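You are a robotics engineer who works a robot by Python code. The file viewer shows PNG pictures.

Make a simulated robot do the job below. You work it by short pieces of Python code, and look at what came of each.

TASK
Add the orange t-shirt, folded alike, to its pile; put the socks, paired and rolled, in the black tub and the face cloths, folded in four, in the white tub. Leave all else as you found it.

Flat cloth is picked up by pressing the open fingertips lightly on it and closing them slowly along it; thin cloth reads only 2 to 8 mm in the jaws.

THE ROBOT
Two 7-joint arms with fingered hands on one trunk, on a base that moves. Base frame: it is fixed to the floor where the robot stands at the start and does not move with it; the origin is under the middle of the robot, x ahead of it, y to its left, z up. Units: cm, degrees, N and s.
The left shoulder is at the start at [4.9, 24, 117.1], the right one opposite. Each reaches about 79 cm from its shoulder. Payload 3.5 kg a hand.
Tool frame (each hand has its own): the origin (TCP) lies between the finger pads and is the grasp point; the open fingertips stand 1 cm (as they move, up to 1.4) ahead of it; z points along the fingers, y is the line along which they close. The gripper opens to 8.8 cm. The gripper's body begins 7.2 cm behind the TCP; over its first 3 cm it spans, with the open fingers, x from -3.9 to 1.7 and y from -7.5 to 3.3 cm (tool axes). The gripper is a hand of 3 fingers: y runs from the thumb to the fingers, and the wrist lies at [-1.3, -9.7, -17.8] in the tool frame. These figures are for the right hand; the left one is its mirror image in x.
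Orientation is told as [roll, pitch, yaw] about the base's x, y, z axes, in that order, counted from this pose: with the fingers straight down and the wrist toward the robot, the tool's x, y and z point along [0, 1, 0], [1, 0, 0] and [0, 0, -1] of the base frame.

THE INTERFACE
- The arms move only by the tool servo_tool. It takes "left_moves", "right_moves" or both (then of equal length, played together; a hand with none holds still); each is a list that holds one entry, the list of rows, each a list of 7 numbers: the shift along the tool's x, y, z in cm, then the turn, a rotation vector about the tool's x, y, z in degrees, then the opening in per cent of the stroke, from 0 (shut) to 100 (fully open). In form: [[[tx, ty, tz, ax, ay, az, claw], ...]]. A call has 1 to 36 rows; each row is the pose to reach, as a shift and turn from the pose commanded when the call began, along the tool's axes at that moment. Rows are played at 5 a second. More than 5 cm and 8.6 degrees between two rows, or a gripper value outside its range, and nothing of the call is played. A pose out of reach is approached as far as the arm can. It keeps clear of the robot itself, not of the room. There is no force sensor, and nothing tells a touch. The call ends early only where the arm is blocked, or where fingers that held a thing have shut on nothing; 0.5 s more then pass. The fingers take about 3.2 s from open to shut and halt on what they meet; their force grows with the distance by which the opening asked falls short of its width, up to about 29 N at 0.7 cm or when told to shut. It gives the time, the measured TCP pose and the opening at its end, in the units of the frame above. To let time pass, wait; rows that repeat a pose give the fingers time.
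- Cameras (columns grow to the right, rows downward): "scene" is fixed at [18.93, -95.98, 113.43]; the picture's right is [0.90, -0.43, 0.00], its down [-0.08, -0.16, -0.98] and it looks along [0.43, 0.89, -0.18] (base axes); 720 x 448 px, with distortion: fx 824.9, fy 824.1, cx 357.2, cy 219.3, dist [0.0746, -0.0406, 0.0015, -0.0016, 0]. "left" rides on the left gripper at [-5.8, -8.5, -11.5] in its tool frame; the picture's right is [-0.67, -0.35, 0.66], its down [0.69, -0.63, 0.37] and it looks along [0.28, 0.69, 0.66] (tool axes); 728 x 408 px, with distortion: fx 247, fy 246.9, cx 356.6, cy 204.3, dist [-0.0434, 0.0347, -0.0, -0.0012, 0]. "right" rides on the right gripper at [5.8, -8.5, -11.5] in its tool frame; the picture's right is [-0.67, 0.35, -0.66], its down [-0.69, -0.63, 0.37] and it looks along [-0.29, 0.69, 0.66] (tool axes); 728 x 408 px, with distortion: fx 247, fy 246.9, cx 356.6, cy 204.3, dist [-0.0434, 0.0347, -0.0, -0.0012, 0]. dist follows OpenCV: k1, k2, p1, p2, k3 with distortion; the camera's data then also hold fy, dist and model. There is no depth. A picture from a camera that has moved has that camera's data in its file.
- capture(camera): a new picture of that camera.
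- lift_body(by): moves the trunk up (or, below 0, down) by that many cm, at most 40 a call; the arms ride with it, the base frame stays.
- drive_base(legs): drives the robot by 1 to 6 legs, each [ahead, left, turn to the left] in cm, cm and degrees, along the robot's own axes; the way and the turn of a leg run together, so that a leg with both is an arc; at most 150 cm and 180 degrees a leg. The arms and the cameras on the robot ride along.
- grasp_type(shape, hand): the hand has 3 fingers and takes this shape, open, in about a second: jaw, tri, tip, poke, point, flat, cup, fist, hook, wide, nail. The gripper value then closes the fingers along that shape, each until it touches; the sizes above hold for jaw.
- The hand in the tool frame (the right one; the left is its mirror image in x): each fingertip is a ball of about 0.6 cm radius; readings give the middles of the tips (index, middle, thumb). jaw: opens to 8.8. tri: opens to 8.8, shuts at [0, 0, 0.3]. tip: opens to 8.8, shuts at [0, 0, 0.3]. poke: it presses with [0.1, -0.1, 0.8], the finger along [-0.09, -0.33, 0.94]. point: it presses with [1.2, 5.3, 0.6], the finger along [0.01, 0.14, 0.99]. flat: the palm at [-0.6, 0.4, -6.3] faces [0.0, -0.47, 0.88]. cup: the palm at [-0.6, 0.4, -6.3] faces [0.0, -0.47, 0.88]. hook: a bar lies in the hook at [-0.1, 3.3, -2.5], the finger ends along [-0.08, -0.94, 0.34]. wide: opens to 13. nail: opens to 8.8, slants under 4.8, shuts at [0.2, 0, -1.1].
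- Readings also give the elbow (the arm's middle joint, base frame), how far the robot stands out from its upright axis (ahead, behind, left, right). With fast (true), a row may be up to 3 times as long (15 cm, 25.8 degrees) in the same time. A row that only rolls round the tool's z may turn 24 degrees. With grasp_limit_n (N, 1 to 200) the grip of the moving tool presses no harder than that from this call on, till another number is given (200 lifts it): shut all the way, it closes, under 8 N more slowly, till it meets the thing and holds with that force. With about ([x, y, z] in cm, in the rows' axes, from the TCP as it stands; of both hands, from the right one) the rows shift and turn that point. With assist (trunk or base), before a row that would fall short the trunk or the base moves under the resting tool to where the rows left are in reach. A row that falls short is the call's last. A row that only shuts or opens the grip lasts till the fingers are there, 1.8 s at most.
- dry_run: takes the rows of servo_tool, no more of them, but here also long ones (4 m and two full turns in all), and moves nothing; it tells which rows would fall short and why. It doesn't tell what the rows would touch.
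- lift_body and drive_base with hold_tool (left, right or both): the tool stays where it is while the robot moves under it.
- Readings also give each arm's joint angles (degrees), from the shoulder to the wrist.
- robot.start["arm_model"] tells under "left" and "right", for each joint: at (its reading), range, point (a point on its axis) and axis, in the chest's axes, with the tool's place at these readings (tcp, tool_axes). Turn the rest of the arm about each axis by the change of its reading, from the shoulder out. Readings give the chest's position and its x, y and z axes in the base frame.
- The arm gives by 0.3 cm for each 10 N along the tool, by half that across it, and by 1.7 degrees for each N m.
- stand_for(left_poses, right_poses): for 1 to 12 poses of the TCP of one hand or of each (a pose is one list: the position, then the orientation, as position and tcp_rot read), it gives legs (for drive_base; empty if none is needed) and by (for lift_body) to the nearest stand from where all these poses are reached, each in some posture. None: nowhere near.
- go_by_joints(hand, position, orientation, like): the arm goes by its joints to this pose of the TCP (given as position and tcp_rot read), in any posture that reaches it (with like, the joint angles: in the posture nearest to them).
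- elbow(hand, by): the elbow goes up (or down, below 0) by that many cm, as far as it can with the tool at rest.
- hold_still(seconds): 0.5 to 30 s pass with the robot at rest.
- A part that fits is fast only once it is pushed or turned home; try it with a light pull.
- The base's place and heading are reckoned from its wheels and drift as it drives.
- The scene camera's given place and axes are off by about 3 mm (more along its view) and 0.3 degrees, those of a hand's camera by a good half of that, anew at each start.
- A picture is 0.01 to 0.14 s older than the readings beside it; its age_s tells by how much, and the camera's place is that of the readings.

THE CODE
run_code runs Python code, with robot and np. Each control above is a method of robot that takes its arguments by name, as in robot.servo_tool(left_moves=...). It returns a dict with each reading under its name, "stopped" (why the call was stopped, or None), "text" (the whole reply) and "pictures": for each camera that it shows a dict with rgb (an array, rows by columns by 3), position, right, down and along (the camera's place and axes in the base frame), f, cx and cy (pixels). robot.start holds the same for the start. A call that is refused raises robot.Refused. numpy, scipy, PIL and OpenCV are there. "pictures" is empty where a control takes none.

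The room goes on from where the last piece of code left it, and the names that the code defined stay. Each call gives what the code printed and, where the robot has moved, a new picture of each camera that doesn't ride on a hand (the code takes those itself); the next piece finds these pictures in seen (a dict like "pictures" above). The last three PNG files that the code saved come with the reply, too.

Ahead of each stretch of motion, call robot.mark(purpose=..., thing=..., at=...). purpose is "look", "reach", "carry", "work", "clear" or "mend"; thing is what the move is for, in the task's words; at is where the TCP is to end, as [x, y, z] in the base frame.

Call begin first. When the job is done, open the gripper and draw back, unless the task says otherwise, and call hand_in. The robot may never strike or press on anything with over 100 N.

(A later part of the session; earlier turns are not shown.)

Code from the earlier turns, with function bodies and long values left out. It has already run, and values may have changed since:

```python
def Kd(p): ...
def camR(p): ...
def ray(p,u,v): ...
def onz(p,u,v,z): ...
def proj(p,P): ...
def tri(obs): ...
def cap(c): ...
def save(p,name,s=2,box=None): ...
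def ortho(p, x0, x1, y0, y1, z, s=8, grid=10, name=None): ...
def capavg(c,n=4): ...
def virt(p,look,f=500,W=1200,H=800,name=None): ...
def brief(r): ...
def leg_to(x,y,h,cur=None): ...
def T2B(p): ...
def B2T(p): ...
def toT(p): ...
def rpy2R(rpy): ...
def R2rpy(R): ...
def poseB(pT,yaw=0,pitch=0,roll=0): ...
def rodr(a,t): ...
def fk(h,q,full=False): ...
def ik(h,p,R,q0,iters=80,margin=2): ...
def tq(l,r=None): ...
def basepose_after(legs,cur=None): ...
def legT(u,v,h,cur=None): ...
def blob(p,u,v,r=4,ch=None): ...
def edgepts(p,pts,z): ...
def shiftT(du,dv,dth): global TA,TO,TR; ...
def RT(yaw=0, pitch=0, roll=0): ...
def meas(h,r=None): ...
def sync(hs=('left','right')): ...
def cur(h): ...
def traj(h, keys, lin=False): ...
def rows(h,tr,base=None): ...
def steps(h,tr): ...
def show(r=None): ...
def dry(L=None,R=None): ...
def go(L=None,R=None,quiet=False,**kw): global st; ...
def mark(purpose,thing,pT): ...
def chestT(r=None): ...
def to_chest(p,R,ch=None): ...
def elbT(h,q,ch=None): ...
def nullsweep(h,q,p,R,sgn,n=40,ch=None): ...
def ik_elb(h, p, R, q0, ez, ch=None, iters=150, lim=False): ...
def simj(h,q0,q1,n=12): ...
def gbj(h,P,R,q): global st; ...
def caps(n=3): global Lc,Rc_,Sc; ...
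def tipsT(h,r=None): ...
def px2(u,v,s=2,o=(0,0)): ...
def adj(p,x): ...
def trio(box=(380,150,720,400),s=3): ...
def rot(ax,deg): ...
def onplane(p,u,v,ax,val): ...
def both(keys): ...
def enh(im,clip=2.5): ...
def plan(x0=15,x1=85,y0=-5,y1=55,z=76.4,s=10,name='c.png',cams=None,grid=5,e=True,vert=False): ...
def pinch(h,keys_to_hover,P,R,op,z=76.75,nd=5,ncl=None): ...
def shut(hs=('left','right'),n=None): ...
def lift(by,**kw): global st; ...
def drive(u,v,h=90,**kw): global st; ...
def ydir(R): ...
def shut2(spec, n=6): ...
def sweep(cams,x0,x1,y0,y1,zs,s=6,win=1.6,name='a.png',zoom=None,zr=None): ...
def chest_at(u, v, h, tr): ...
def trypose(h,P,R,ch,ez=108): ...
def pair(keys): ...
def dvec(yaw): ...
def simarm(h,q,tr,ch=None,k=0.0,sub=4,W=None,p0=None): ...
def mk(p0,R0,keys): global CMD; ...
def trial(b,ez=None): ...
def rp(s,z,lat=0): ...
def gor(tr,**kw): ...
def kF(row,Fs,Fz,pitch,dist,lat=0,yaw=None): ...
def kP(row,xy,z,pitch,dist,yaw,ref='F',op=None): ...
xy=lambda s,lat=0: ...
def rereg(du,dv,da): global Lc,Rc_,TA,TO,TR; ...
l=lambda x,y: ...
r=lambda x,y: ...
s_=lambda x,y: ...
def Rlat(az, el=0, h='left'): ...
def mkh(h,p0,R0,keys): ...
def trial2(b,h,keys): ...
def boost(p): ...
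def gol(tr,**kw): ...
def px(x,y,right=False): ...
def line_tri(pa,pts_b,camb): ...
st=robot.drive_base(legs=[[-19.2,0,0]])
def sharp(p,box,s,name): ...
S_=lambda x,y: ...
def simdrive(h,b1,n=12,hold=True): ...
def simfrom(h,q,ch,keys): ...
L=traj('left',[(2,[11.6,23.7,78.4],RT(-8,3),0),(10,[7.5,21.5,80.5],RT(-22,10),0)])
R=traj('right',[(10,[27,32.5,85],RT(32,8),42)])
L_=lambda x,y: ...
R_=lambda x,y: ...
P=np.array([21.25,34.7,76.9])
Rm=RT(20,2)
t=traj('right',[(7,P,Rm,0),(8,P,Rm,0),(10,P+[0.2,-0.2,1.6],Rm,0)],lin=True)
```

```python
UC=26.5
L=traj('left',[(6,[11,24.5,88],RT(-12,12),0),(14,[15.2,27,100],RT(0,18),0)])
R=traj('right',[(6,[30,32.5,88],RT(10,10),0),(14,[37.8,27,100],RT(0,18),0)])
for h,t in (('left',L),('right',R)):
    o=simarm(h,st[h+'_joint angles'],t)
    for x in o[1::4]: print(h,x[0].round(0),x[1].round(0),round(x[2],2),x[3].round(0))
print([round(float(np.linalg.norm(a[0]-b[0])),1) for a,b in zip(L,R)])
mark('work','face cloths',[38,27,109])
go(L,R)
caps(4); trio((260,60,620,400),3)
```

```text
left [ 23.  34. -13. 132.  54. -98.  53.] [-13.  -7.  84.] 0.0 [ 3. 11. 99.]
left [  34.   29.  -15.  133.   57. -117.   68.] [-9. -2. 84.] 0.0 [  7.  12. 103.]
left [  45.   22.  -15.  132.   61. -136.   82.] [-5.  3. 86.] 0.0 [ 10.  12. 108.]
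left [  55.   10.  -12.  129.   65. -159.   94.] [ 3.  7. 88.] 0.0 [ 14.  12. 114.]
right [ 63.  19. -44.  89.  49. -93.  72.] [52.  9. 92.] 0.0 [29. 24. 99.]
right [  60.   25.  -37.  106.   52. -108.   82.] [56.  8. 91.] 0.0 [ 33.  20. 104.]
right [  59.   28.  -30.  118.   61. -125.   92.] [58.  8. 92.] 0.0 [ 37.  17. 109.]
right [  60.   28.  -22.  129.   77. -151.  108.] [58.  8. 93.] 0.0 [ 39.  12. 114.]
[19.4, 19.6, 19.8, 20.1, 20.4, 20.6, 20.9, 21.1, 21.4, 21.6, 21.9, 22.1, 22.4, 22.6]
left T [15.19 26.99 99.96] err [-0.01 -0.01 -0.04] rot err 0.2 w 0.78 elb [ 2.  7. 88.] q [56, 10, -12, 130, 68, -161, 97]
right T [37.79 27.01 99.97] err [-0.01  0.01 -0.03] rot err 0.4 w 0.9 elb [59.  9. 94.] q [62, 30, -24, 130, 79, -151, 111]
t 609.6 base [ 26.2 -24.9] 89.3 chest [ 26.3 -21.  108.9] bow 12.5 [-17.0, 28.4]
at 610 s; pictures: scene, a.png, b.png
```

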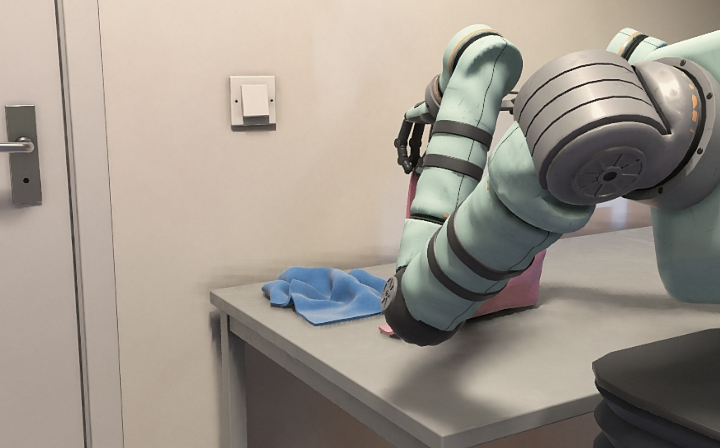

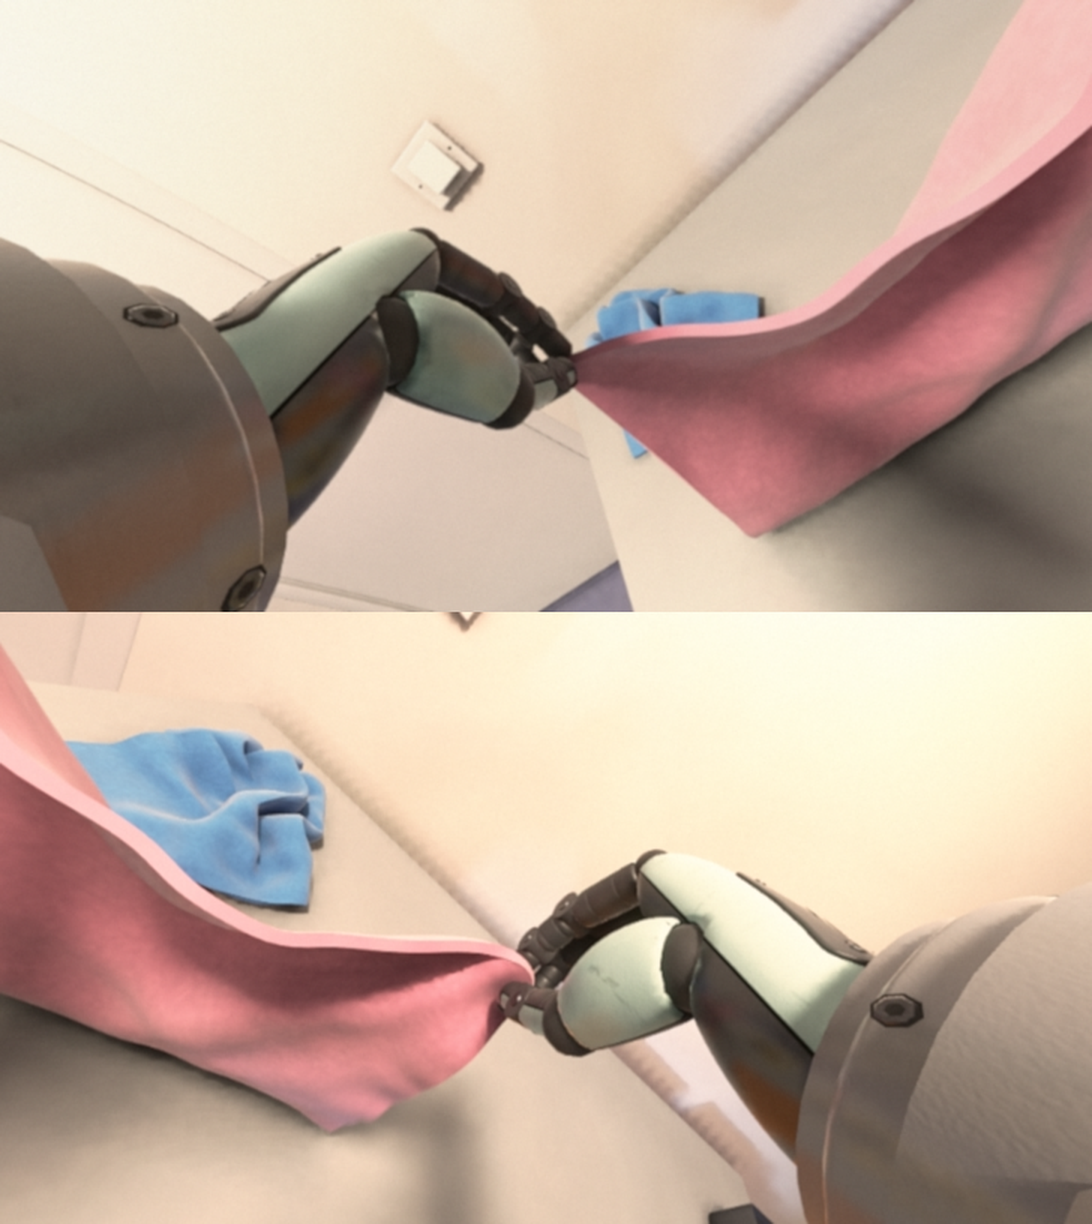

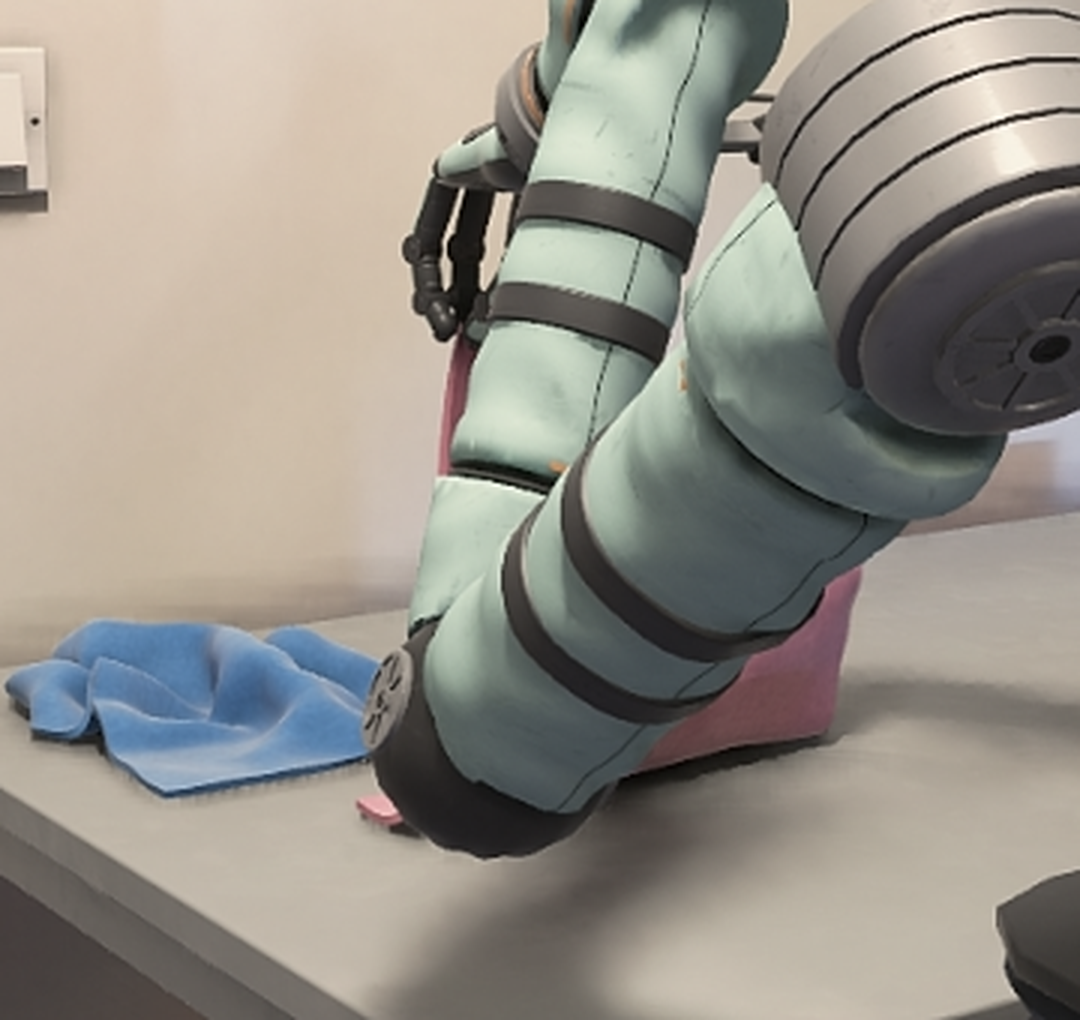

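```python
for pitch,v in ((25,29),(35,31),(40,32)):
    L,R=both([(8,12.9,v,107,pitch,0,0)])
    for h,t in (('left',L),('right',R)):
        x=simarm(h,st[h+'_joint angles'],t)[-1]; print(pitch,h,x[0].round(0),x[1].round(0),round(x[2],2),x[3].round(0))
plan(-2,32,30,66,76.6,s=14,cams=(Lc,Rc_,Sc))
```

```text
25 left [  64.   14.   -7.  127.   70. -159.   93.] [ 2. 10. 93.] 0.0 [ 12.  13. 119.]
25 right [  68.   32.  -19.  127.   78. -148.  105.] [59. 11. 97.] 0.0 [ 41.  13. 119.]
35 left [  62.   29.  -18.  129.   52. -130.   87.] [-6. 10. 94.] 0.0 [ 12.  13. 116.]
35 right [  66.   37.  -24.  128.   56. -126.   93.] [62. 10. 97.] 0.0 [ 41.  13. 116.]
40 left [  61.   34.  -22.  129.   44. -120.   85.] [-8.  9. 94.] 0.0 [ 12.  13. 114.]
40 right [  64.   40.  -27.  128.   47. -117.   91.] [63.  9. 97.] 0.0 [ 41.  13. 114.]
at 610 s; pictures: c.png
```

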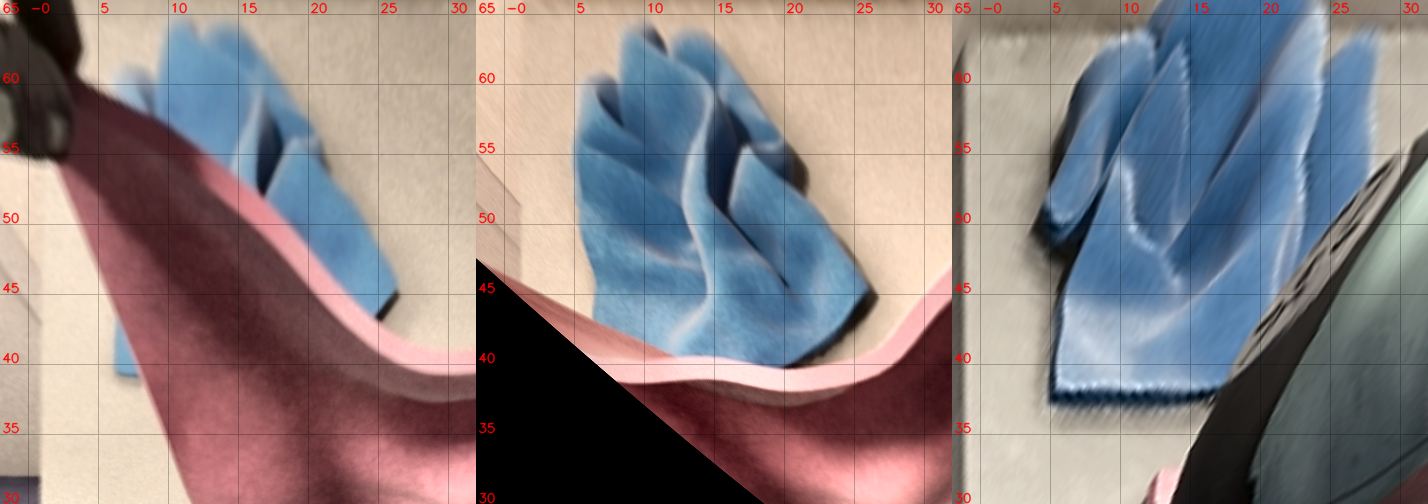

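```python
L,R=both([(7,12.8,28,107.5,30,0,0)])
go(L,R)
mark('carry','face cloths',[61.8,19.5,107.5])
drive(48.6,-33.5,89.5); show()
caps(6); trio((400,0,720,400),3)
```

```text
left T [ 13.66  28.02 107.49] err [-0.04  0.02 -0.01] rot err 0.2 w 0.78 elb [-0. 10. 92.] q [63, 18, -11, 132, 65, -154, 93]
right T [ 39.3   28.02 107.55] err [-0.    0.02  0.05] rot err 0.3 w 0.84 elb [61. 10. 98.] q [69, 36, -22, 132, 75, -145, 107]
t 612.1 base [ 26.2 -24.9] 89.3 chest [ 26.3 -21.1 109. ] bow 12.4 [-17.0, 28.4]
left T [ 36.11  19.53 107.48] err [0. 0. 0.] rot err 0.0 w 0.78 elb [22.  1. 92.] q [63, 18, -11, 132, 66, -155, 93]
right T [ 61.67  19.64 107.52] err [0. 0. 0.] rot err 0.0 w 0.84 elb [83.  2. 98.] q [69, 36, -22, 132, 75, -145, 107]
t 614.5 base [ 48.9 -33.1] 89.8 chest [ 48.9 -29.5 109. ] bow 12.4 [-17.0, 28.4]
at 615 s; pictures: scene, a.png, b.png
```

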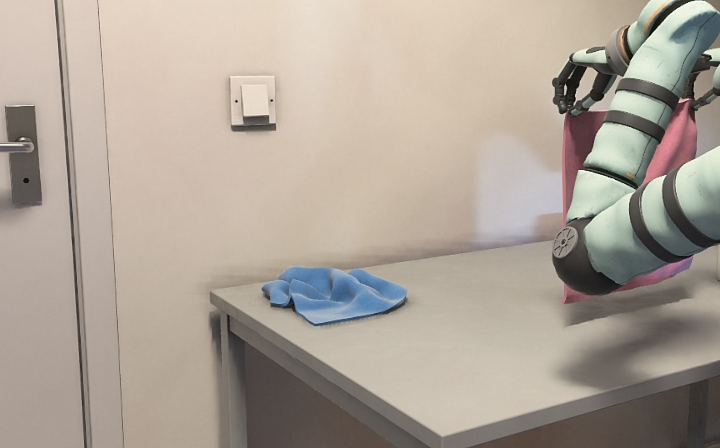

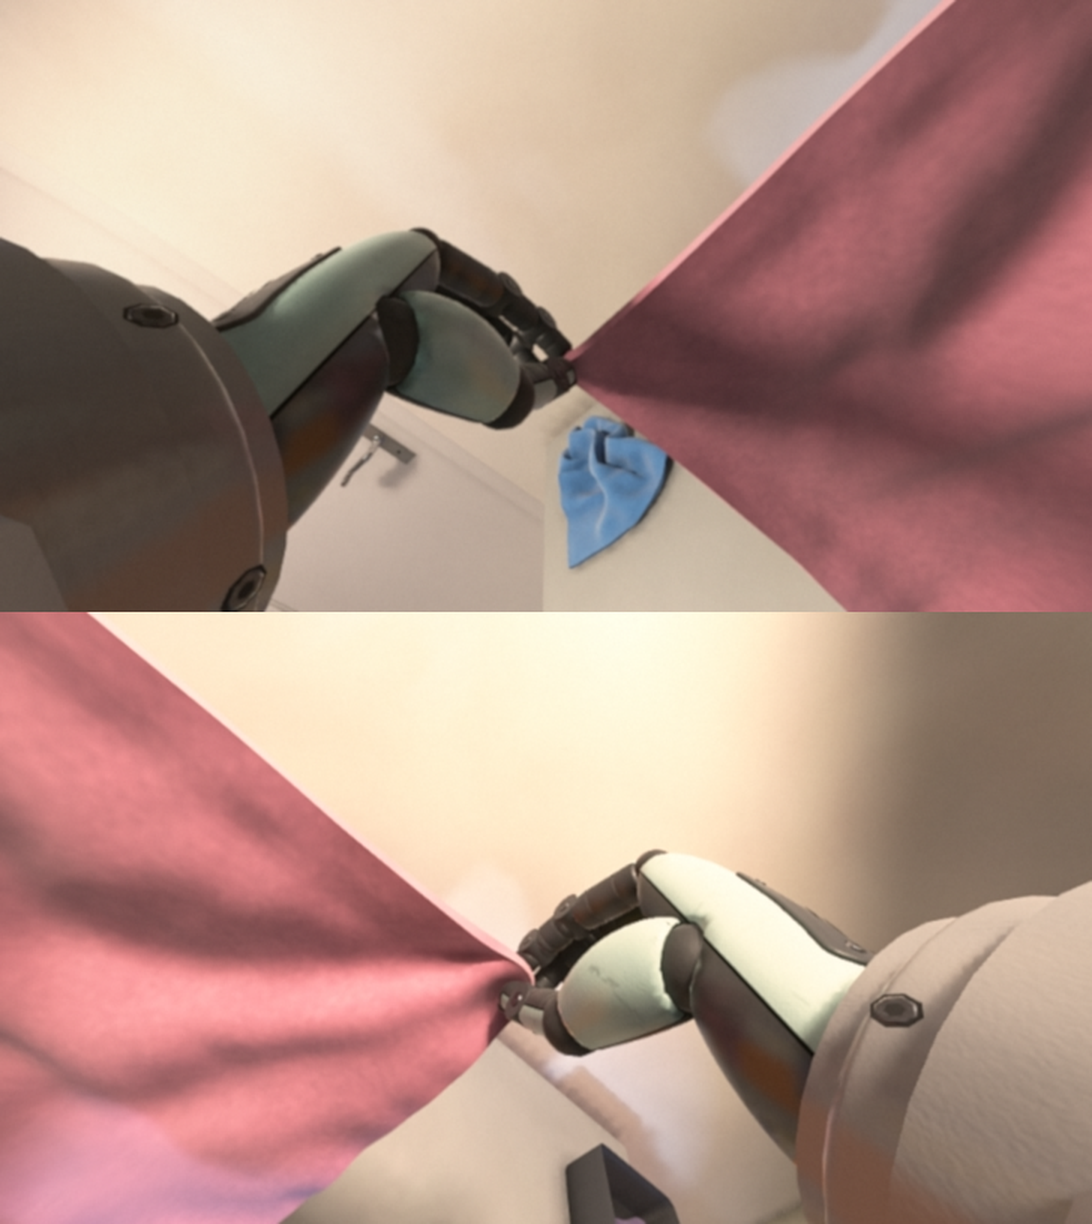

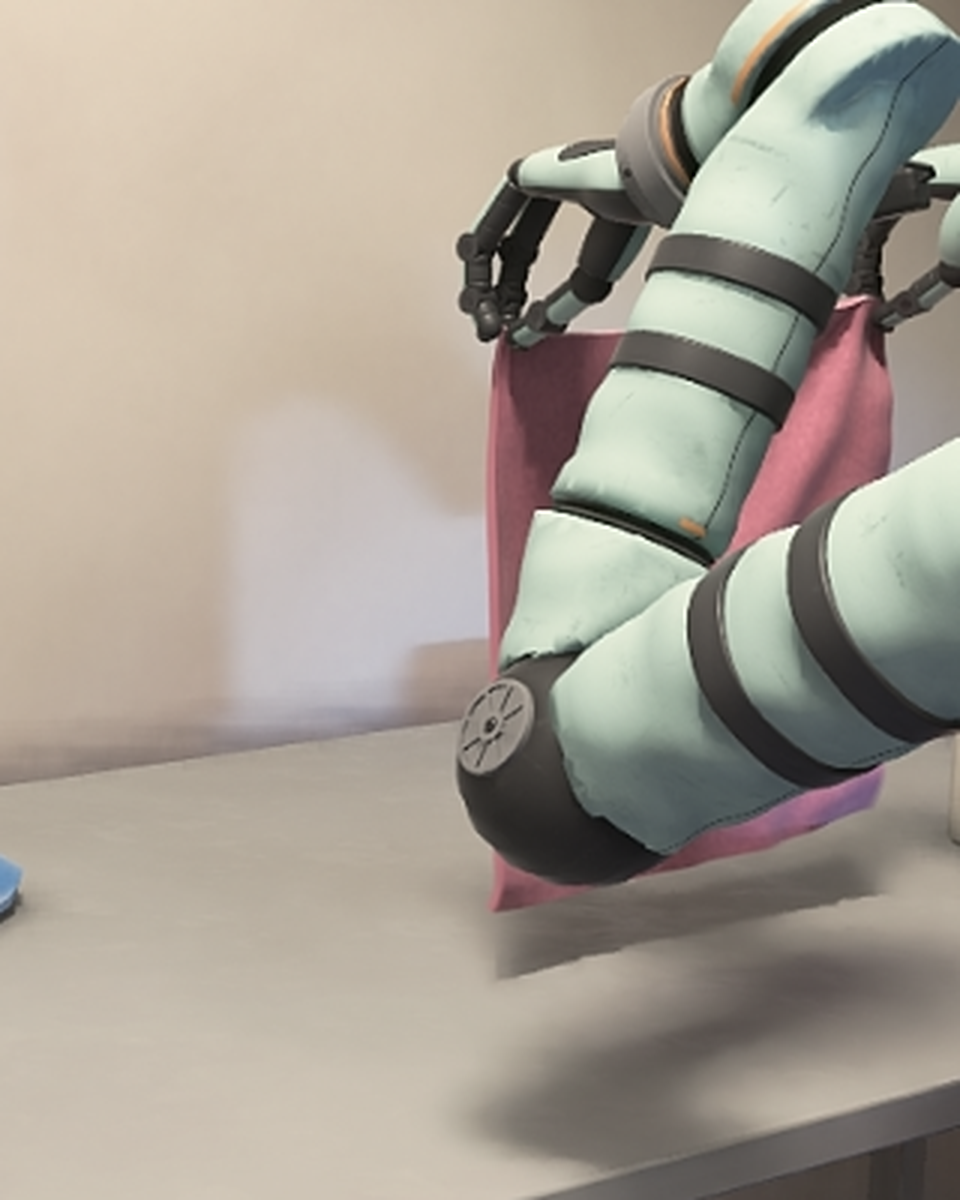

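```python
for x,y in ((495,910),(873,808),(500,335),(880,300)):
    print([onplane(Sc,400+x/3,y/3,1,v).round(1) for v in (18.5,20,21.5)])
UC=48.9
L,R=both([(6,12.8,10.5,106,22,0,0),(9,12.8,13,104,20,0,0),(13,12.8,20,101.6,16,0,0),(17,12.8,27.5,97.4,10,0,0),(22,12.8,36,90,5,0,0)])
for h,t in (('left',L),('right',R)):
    o=simarm(h,st[h+'_joint angles'],t)
    for x in o[1::2]: print(h,x[0].round(0),x[1].round(0),round(x[2],2),x[3].round(0))
q=dry(L,R)
```

```text
[array([35.7, 18.5, 80.1]), array([37.2, 20. , 79.5]), array([38.7, 21.5, 78.9])]
[array([62.8, 18.5, 81.8]), array([64.8, 20. , 81.2]), array([66.9, 21.5, 80.6])]
[array([ 34.2,  18.5, 107.5]), array([ 35.7,  20. , 107.4]), array([ 37.2,  21.5, 107.3])]
[array([ 60.2,  18.5, 108.5]), array([ 62.2,  20. , 108.4]), array([ 64.2,  21.5, 108.3])]
left [  79.   48.  -29.  144.  127. -164.  164.] [ 11.   3. 105.] 6.28 [ 35.  -4. 120.]
left [  81.   54.  -35.  144.  116. -163.  153.] [  9.   2. 107.] 0.67 [ 35.  -4. 119.]
left [  83.   55.  -36.  144.  119. -161.  155.] [  9.   2. 108.] 0.99 [ 35.  -4. 119.]
left [  77.   51.  -33.  144.  116. -163.  150.] [ 10.   2. 105.] 0.0 [ 35.  -3. 118.]
left [  70.   44.  -28.  139.  108. -164.  140.] [ 12.   2. 100.] 0.08 [ 35.  -1. 117.]
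left [  63.   30.  -19.  130.   94. -164.  120.] [16.  1. 94.] 0.03 [ 35.   4. 116.]
left [  61.   22.  -13.  121.   74. -151.   97.] [20.  1. 92.] 0.0 [ 35.   8. 116.]
left [  62.   24.  -15.  111.   66. -135.   86.] [19.  1. 93.] 0.0 [ 35.  13. 114.]
left [  63.   25.  -17.  101.   60. -123.   78.] [19.  2. 94.] 0.0 [ 35.  17. 112.]
left [  65.   25.  -20.   90.   55. -111.   71.] [19.  2. 95.] 0.0 [ 35.  21. 110.]
left [  68.   25.  -22.   77.   51. -100.   64.] [20.  3. 95.] 0.0 [ 35.  25. 107.]
right [  74.   44.  -28.  140.  104. -164.  138.] [ 86.   2. 102.] 0.08 [ 63.  -2. 119.]
right [  82.   53.  -36.  144.  113. -160.  150.] [ 89.   2. 108.] 0.42 [ 63.  -4. 119.]
right [  84.   55.  -38.  144.  117. -159.  153.] [ 89.   2. 109.] 0.76 [ 63.  -4. 119.]
right [  78.   51.  -35.  143.  113. -160.  148.] [ 88.   2. 106.] 0.0 [ 63.  -3. 118.]
right [  70.   43.  -29.  138.  106. -163.  139.] [ 86.   2. 100.] 0.0 [ 63.  -1. 117.]
right [  63.   29.  -19.  130.   93. -164.  119.] [81.  1. 94.] 0.01 [ 63.   4. 116.]
right [  61.   22.  -14.  120.   74. -150.   96.] [78.  1. 92.] 0.0 [ 63.   8. 116.]
right [  63.   24.  -16.  110.   66. -135.   86.] [79.  1. 93.] 0.0 [ 63.  13. 114.]
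right [  64.   25.  -18.  100.   60. -122.   78.] [79.  2. 94.] 0.0 [ 63.  17. 112.]
right [  66.   25.  -21.   89.   55. -111.   71.] [79.  2. 95.] 0.0 [ 63.  21. 110.]
right [ 69.  24. -23.  76.  51. -99.  64.] [78.  3. 96.] 0.0 [ 63.  25. 107.]
left (np.float64(2.8), np.float64(1.5)) 22
right (np.float64(2.8), np.float64(1.5)) 22
left hand would fall short: row 4, 5, 6, 7 (row 4: joint 4, 6 at its end (1 is at the shoulder); short by 1.2 cm and 1.0 degrees; another posture of the arm reaches the last pose; with assist the robot looks for a place from which the rows are in reach)
right hand would fall short: row 4, 5, 6, 7 (row 4: joint 4, 6 at its end (1 is at the shoulder); short by 0.6 cm and 0.0 degrees; another posture of the arm reaches the last pose; with assist the robot looks for a place from which the rows are in reach)
left fingertips at the last pose, as now bent (base frame): [[100.1, 12.6, 89.8], [98.7, 12.2, 90.0], [99.8, 11.5, 90.0]]
right fingertips at the last pose, as now bent (base frame): [[124.7, 13.3, 89.8], [126.1, 13.6, 89.8], [125.1, 12.1, 90.0]]
at 617 s; pictures: scene
```

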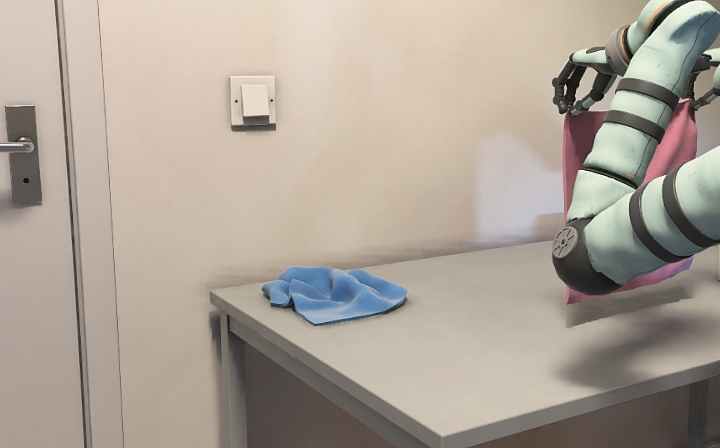

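```python
DZ=-1.2
def both2(keys,dz=None):
    dz=DZ if dz is None else dz
    L=traj('left',[(k[0],[UC-k[1],k[2],k[3]],RT(0,k[4]),k[5]) for k in keys])
    R=traj('right',[(k[0],[UC+k[1],k[2],k[3]+dz],RT(0,k[4]),k[5]) for k in keys])
    return L,R
L,R=both2([(5,12.8,14.5,104.8,25,0),(8,12.8,16.3,102.2,22,0)])
for h,t in (('left',L),('right',R)):
    o=simarm(h,st[h+'_joint angles'],t)
    for x in o[1::2]: print(h,x[0].round(0),x[1].round(0),round(x[2],2),x[3].round(0))
q=dry(L,R)
if 'every row is in reach' in q['text']:
    mark('work','face cloths',[63,37,90])
    if go(L,R):
        drive(50.6,-28.2,89.8); show()
        caps(4); trio((400,0,720,400),3)
```

```text
left [  61.   -1.   -3.  138.   72. -164.   95.] [31. -1. 90.] 5.17 [ 35.  -1. 118.]
left [  71.   43.  -27.  141.  108. -164.  144.] [ 12.   2. 101.] 2.02 [ 35.  -2. 117.]
left [  68.   42.  -27.  141.  100. -164.  135.] [12.  2. 99.] 0.01 [ 35.  -1. 116.]
left [  61.   32.  -21.  137.   89. -163.  121.] [16.  1. 94.] 0.0 [ 35.   1. 115.]
right [  67.   36.  -23.  138.   88. -158.  122.] [84.  2. 98.] 0.0 [ 63.  -1. 117.]
right [  68.   40.  -27.  141.   95. -162.  132.] [85.  1. 98.] 0.0 [ 63.  -2. 116.]
right [  65.   39.  -27.  140.   93. -162.  130.] [85.  1. 97.] 0.0 [ 63.  -1. 115.]
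right [  59.   32.  -23.  137.   82. -156.  116.] [83. -0. 93.] 0.0 [ 63.   1. 114.]
left (np.float64(1.9), np.float64(1.0)) 8
right (np.float64(2.0), np.float64(1.0)) 8
every row is in reach
left fingertips at the last pose, as now bent (base frame): [[100.8, -7.1, 102.2], [99.4, -7.5, 102.3], [100.5, -8.2, 102.1]]
right fingertips at the last pose, as now bent (base frame): [[125.3, -6.3, 101.0], [126.7, -6.1, 101.1], [125.8, -7.5, 100.9]]
left T [ 36.08  16.25 102.2 ] err [-0.02 -0.05  0.  ] rot err 0.2 w 0.78 elb [32. -4. 87.] q [54, -5, -4, 137, 54, -162, 77]
right T [ 61.71  16.33 100.96] err [ 0.01  0.03 -0.04] rot err 0.1 w 0.84 elb [ 88.   0. 101.] q [69, 48, -36, 138, 83, -140, 123]
t 619.3 base [ 48.9 -33.1] 89.8 chest [ 48.9 -29.5 109. ] bow 12.4 [-17.0, 28.4]
left T [ 37.87  21.15 102.18] err [0. 0. 0.] rot err 0.0 w 0.78 elb [34.  1. 87.] q [54, -5, -4, 137, 54, -162, 77]
right T [ 63.51  21.18 101.01] err [0. 0. 0.] rot err 0.0 w 0.84 elb [ 90.   5. 101.] q [69, 49, -36, 138, 83, -140, 123]
t 620.8 base [ 50.5 -28.7] 89.7 chest [ 50.7 -24.5 109. ] bow 12.4 [-17.0, 28.4]
at 621 s; pictures: scene, a.png, b.png
```

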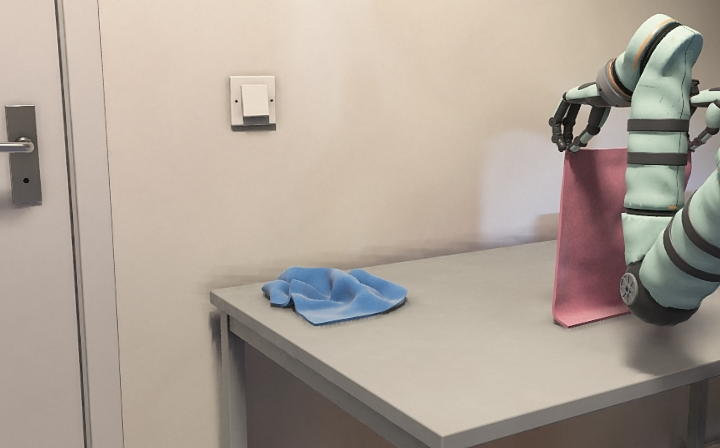

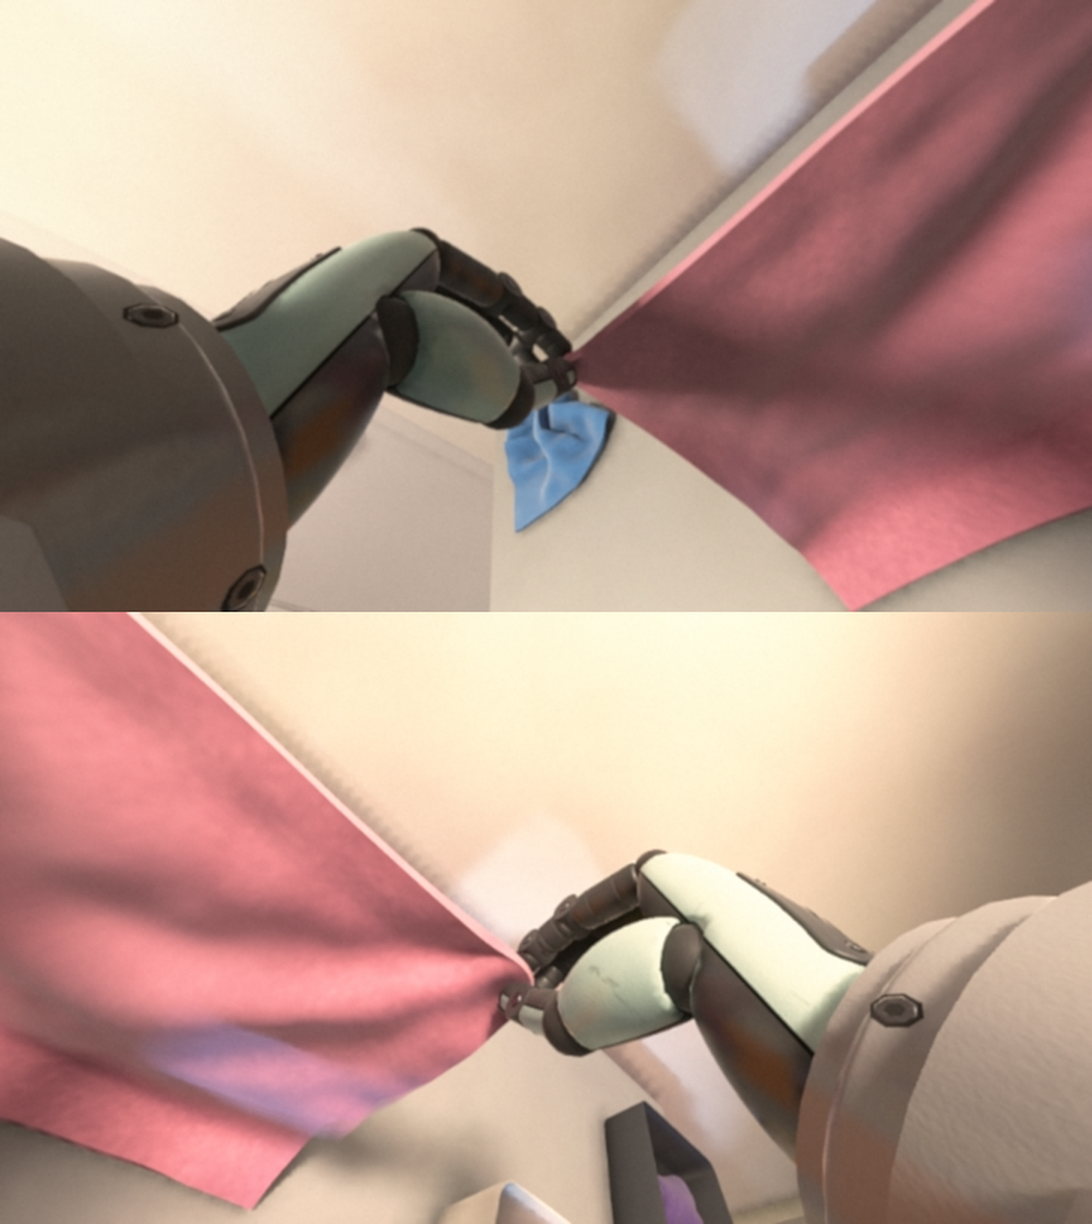

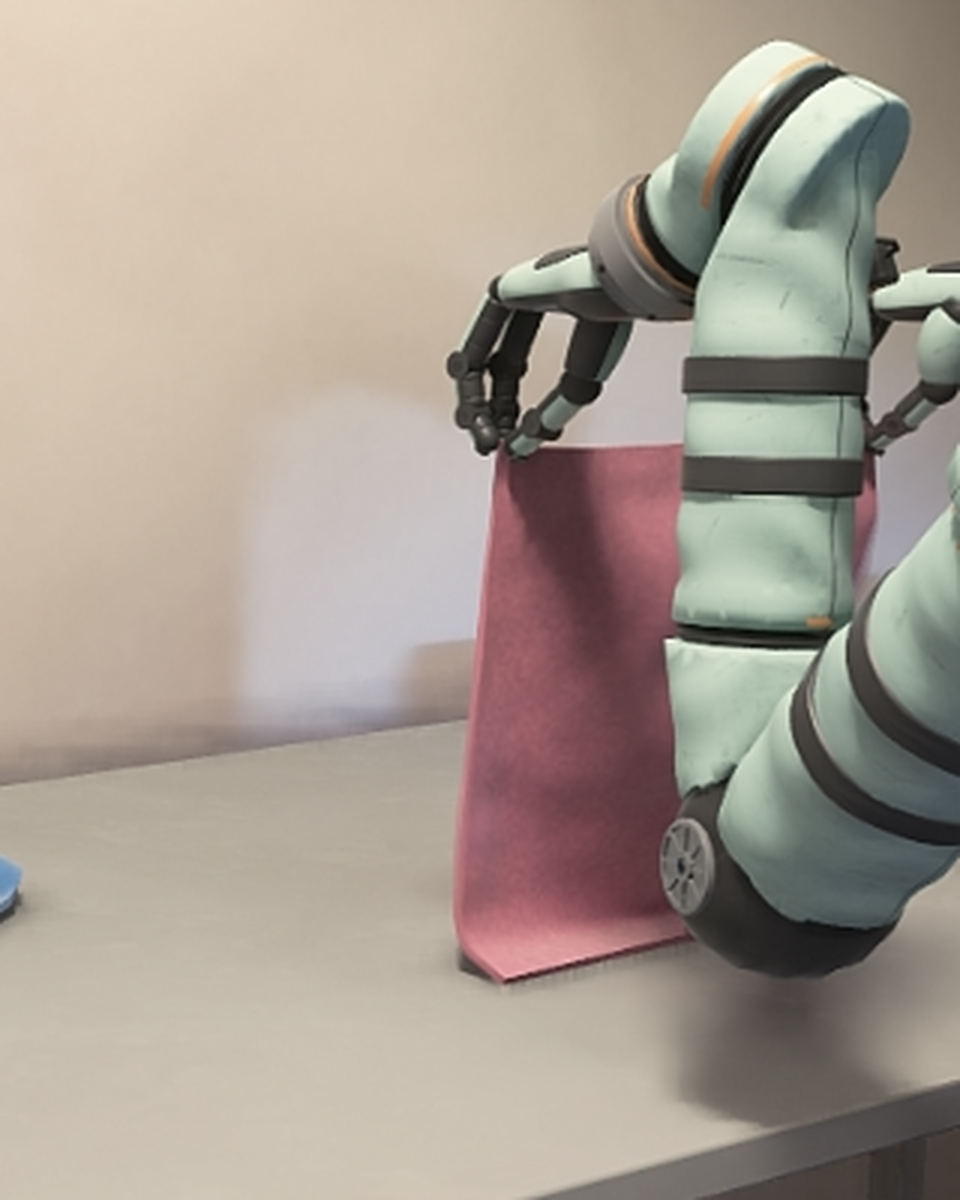

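```python
print(onz(Lc,*px(852,609),76).round(1),onz(Rc_,*px(252,1208,1),76).round(1),onz(Sc,400+503/3,982/3,76).round(1))
UC=50.7
L,R=both2([(4,12.8,27.5,98.3,16,0),(9,12.8,35.5,91.2,8,0),(13,12.8,33,89,12,0),(17,12.8,27.5,86,24,0),(20,12.8,23.5,82.5,30,0),(24,12.8,19.5,78.8,28,0)])
for h,t in (('left',L),('right',R)):
    o=simarm(h,st[h+'_joint angles'],t)
    for x in o[1::2]: print(h,x[0].round(0),x[1].round(0),round(x[2],2),x[3].round(0))
```

```text
[37.4 19.5 76. ] [65.2 20.4 76. ] [37.4 19.5 76. ]
left [  54.    4.   -5.  129.   54. -151.   77.] [29.  2. 87.] 0.0 [ 37.   9. 114.]
left [  54.   10.   -7.  121.   53. -140.   75.] [26.  3. 88.] 0.0 [ 37.  13. 113.]
left [  56.   15.  -10.  110.   50. -127.   71.] [24.  4. 89.] 0.0 [ 37.  18. 111.]
left [  57.   18.  -13.   99.   47. -116.   67.] [23.  4. 90.] 0.0 [ 37.  22. 108.]
left [  56.   18.  -14.   98.   46. -113.   66.] [23.  4. 90.] 0.0 [ 37.  23. 107.]
left [  53.   19.  -15.  102.   43. -111.   67.] [22.  3. 88.] 0.0 [ 37.  21. 105.]
left [  47.   20.  -18.  109.   38. -108.   68.] [21.  0. 86.] 0.0 [ 37.  18. 103.]
left [  39.   22.  -22.  117.   29. -102.   70.] [19. -3. 84.] 0.0 [ 37.  14. 100.]
left [ 32.  25. -27. 123.  19. -95.  72.] [17. -7. 83.] 0.0 [37. 10. 97.]
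left [ 26.  27. -33. 126.   7. -88.  75.] [ 16. -10.  82.] 0.0 [37.  6. 93.]
left [ 22.  28. -35. 128.   4. -87.  77.] [ 15. -12.  81.] 0.0 [37.  4. 91.]
left [ 19.  28. -37. 128.   1. -86.  78.] [ 15. -14.  81.] 0.0 [37.  3. 90.]
right [  66.   46.  -34.  130.   75. -131.  111.] [90.  5. 99.] 0.0 [ 65.   9. 113.]
right [  65.   44.  -35.  121.   69. -122.  102.] [89.  5. 98.] 0.0 [ 65.  13. 112.]
right [  65.   41.  -36.  110.   63. -112.   92.] [88.  6. 97.] 0.0 [ 65.  18. 109.]
right [  66.   39.  -38.   99.   60. -103.   84.] [86.  6. 97.] 0.0 [ 65.  22. 107.]
right [  65.   38.  -39.   97.   58. -100.   83.] [86.  6. 97.] 0.0 [ 65.  23. 105.]
right [  62.   39.  -39.  102.   54. -100.   86.] [87.  5. 95.] 0.0 [ 65.  21. 104.]
right [ 58.  40. -41. 108.  48. -99.  89.] [88.  3. 94.] 0.0 [ 65.  18. 102.]
right [ 51.  42. -43. 117.  37. -98.  93.] [90.  1. 92.] 0.0 [65. 14. 99.]
right [ 45.  42. -47. 122.  25. -96.  97.] [91. -2. 90.] 0.0 [65. 10. 95.]
right [ 40.  43. -51. 125.  13. -94. 101.] [91. -4. 88.] 0.0 [65.  6. 92.]
right [ 37.  43. -53. 126.  10. -95. 103.] [92. -6. 87.] 0.0 [65.  4. 90.]
right [ 34.  43. -55. 127.   7. -95. 104.] [92. -7. 87.] 0.0 [65.  3. 89.]
at 621 s; pictures: none, as the robot has not moved
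```

```python
L,R=both2([(4,12.8,27,97.6,16,0),(9,12.8,35.3,90.4,8,0)])
go(L,R,quiet=True)
st=robot.elbow(hand='left',by=7); st=robot.elbow(hand='right',by=7); sync(); show()
L,R=both2([(4,12.8,31,88.3,14,0),(8,12.8,26.5,85.3,24,0),(11,12.8,23.6,82.2,30,0)],dz=-0.7)
for h,t in (('left',L),('right',R)):
    x=simarm(h,st[h+'_joint angles'],t)[-1]; print(h,x[0].round(0),x[1].round(0),round(x[2],2),x[3].round(0))
go(L,R)
caps(6); trio()
```

```text
left T [37.83 35.24 90.39] err [0. 0. 0.] rot err 0.0 w 0.78 elb [15.  6. 97.] q [66, 38, -36, 98, 61, -103, 83]
right T [63.43 35.27 89.25] err [0. 0. 0.] rot err 0.0 w 0.84 elb [ 89.   7. 104.] q [78, 49, -59, 98, 65, -89, 93]
t 628.0 base [ 50.5 -28.7] 89.7 chest [ 50.6 -24.6 109. ] bow 12.4 [-17.0, 28.4]
left [ 40.  43. -50. 126.  14. -96. 101.] [10. -4. 89.] 0.0 [37.  6. 93.]
right [ 55.  51. -69. 125.  20. -99. 120.] [93.  1. 95.] 0.0 [65.  6. 92.]
left T [37.92 23.69 82.15] err [ 0.02  0.09 -0.05] rot err 0.3 w 0.53 elb [10. -4. 88.] q [40, 43, -50, 126, 15, -96, 101]
right T [63.45 23.71 81.47] err [-0.05  0.11 -0.03] rot err 0.5 w 0.84 elb [93.  0. 95.] q [56, 52, -69, 126, 20, -99, 121]
t 631.5 base [ 50.5 -28.7] 89.7 chest [ 50.6 -24.6 109. ] bow 12.4 [-17.0, 28.4]
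at 632 s; pictures: scene, a.png, b.png
```

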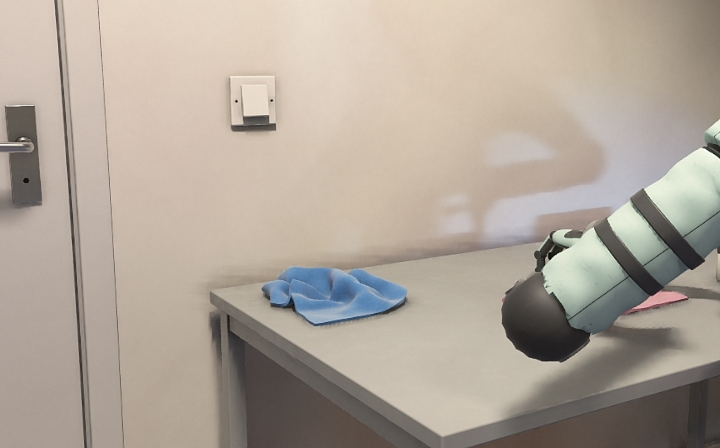

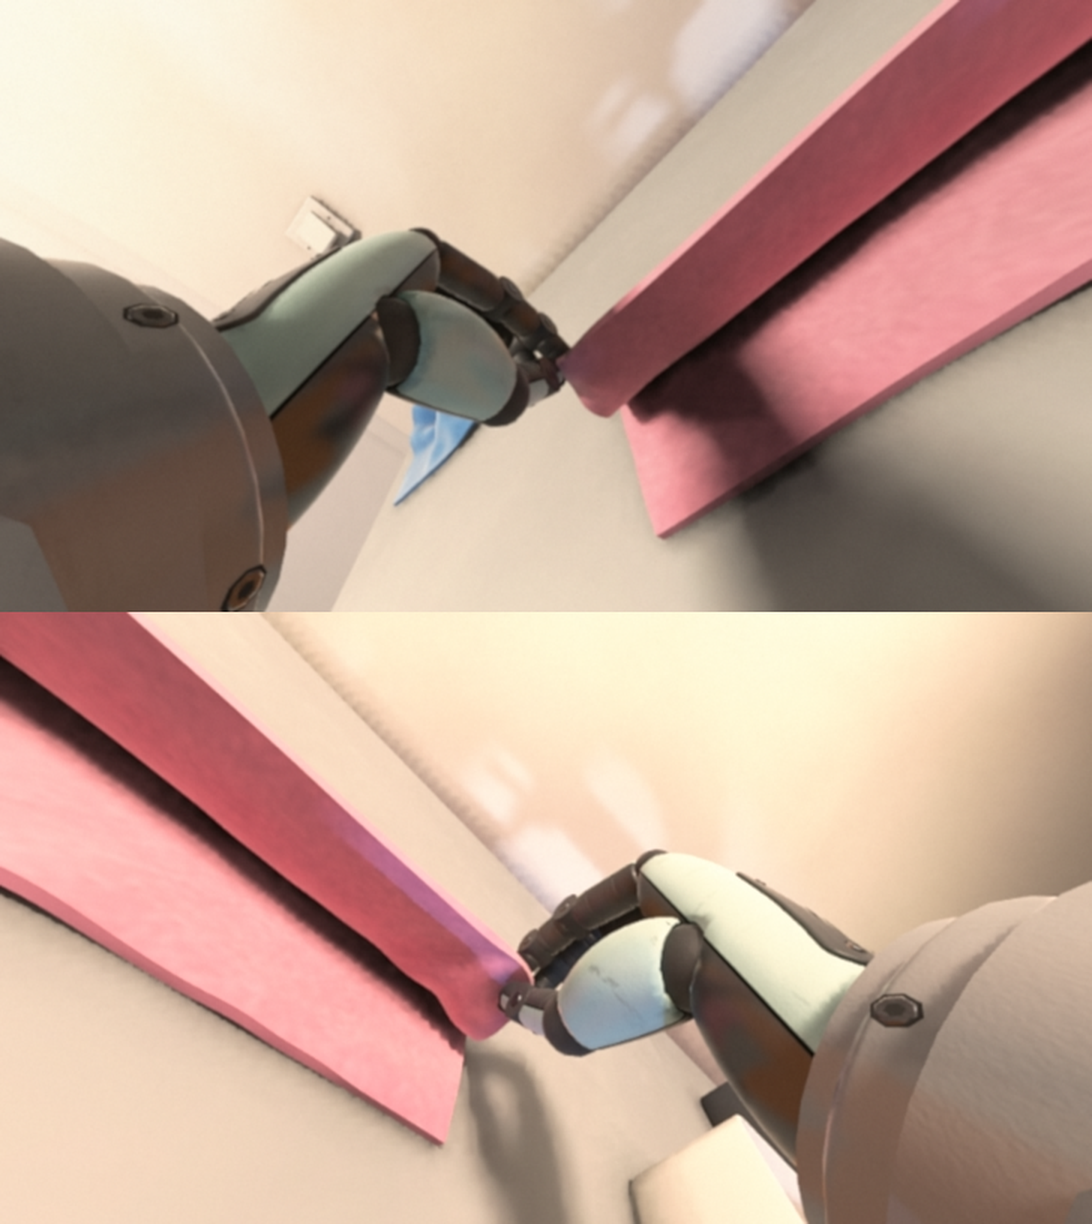

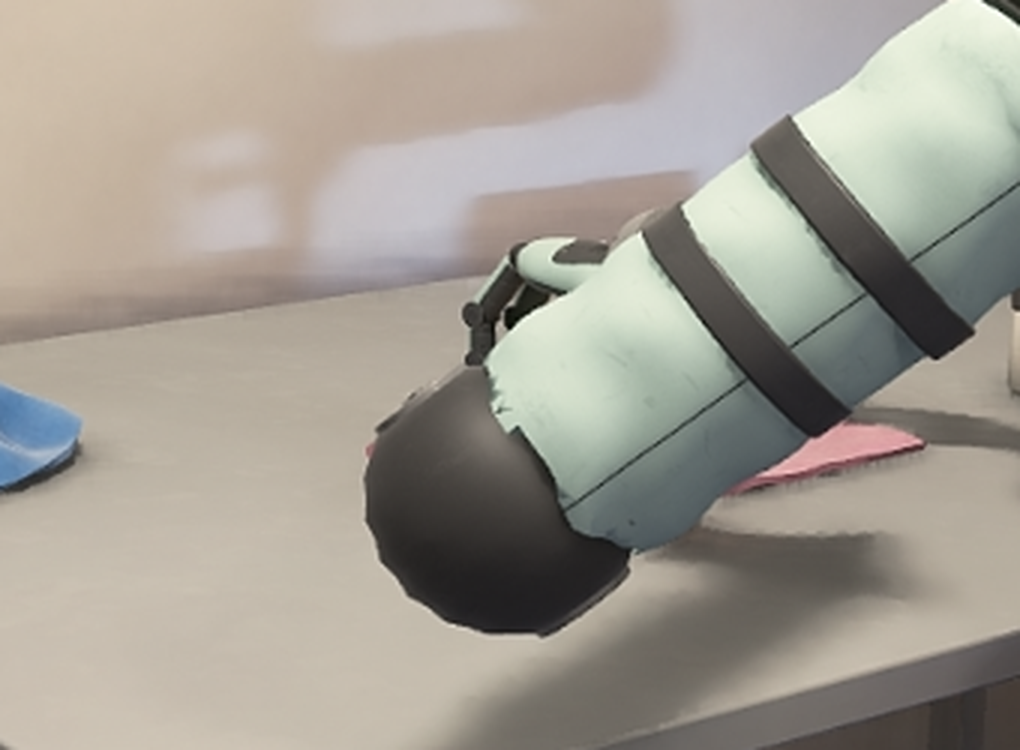

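```python
print(onz(Lc,*px(662,537),76).round(1),onz(Rc_,*px(442,1144,1),76).round(1))
for x,y in ((800,455),(1000,325)): print(onz(Lc,*px(x,y),75.9).round(1))
for x,y in ((250,1030),(60,920)): print(onz(Rc_,*px(x,y,1),75.9).round(1))
print(tipsT('left').round(1),tipsT('right').round(1))
sharp(Lc,(320,180,450,310),7,'a.png'); sharp(Rc_,(270,180,400,310),7,'b.png')
```

```text
[37.3 20.1 76. ] [65.3 20.5 76. ]
[42.9 20.  75.9]
[49.  20.2 75.9]
[57.4 20.1 75.9]
[52.2 20.  75.9]
[[38.4 24.3 82.3]
 [36.9 24.4 82.3]
 [37.8 23.7 82.4]] [[63.  24.5 81.7]
 [64.4 24.5 81.7]
 [63.3 23.4 81.2]]
at 632 s; pictures: a.png, b.png
```

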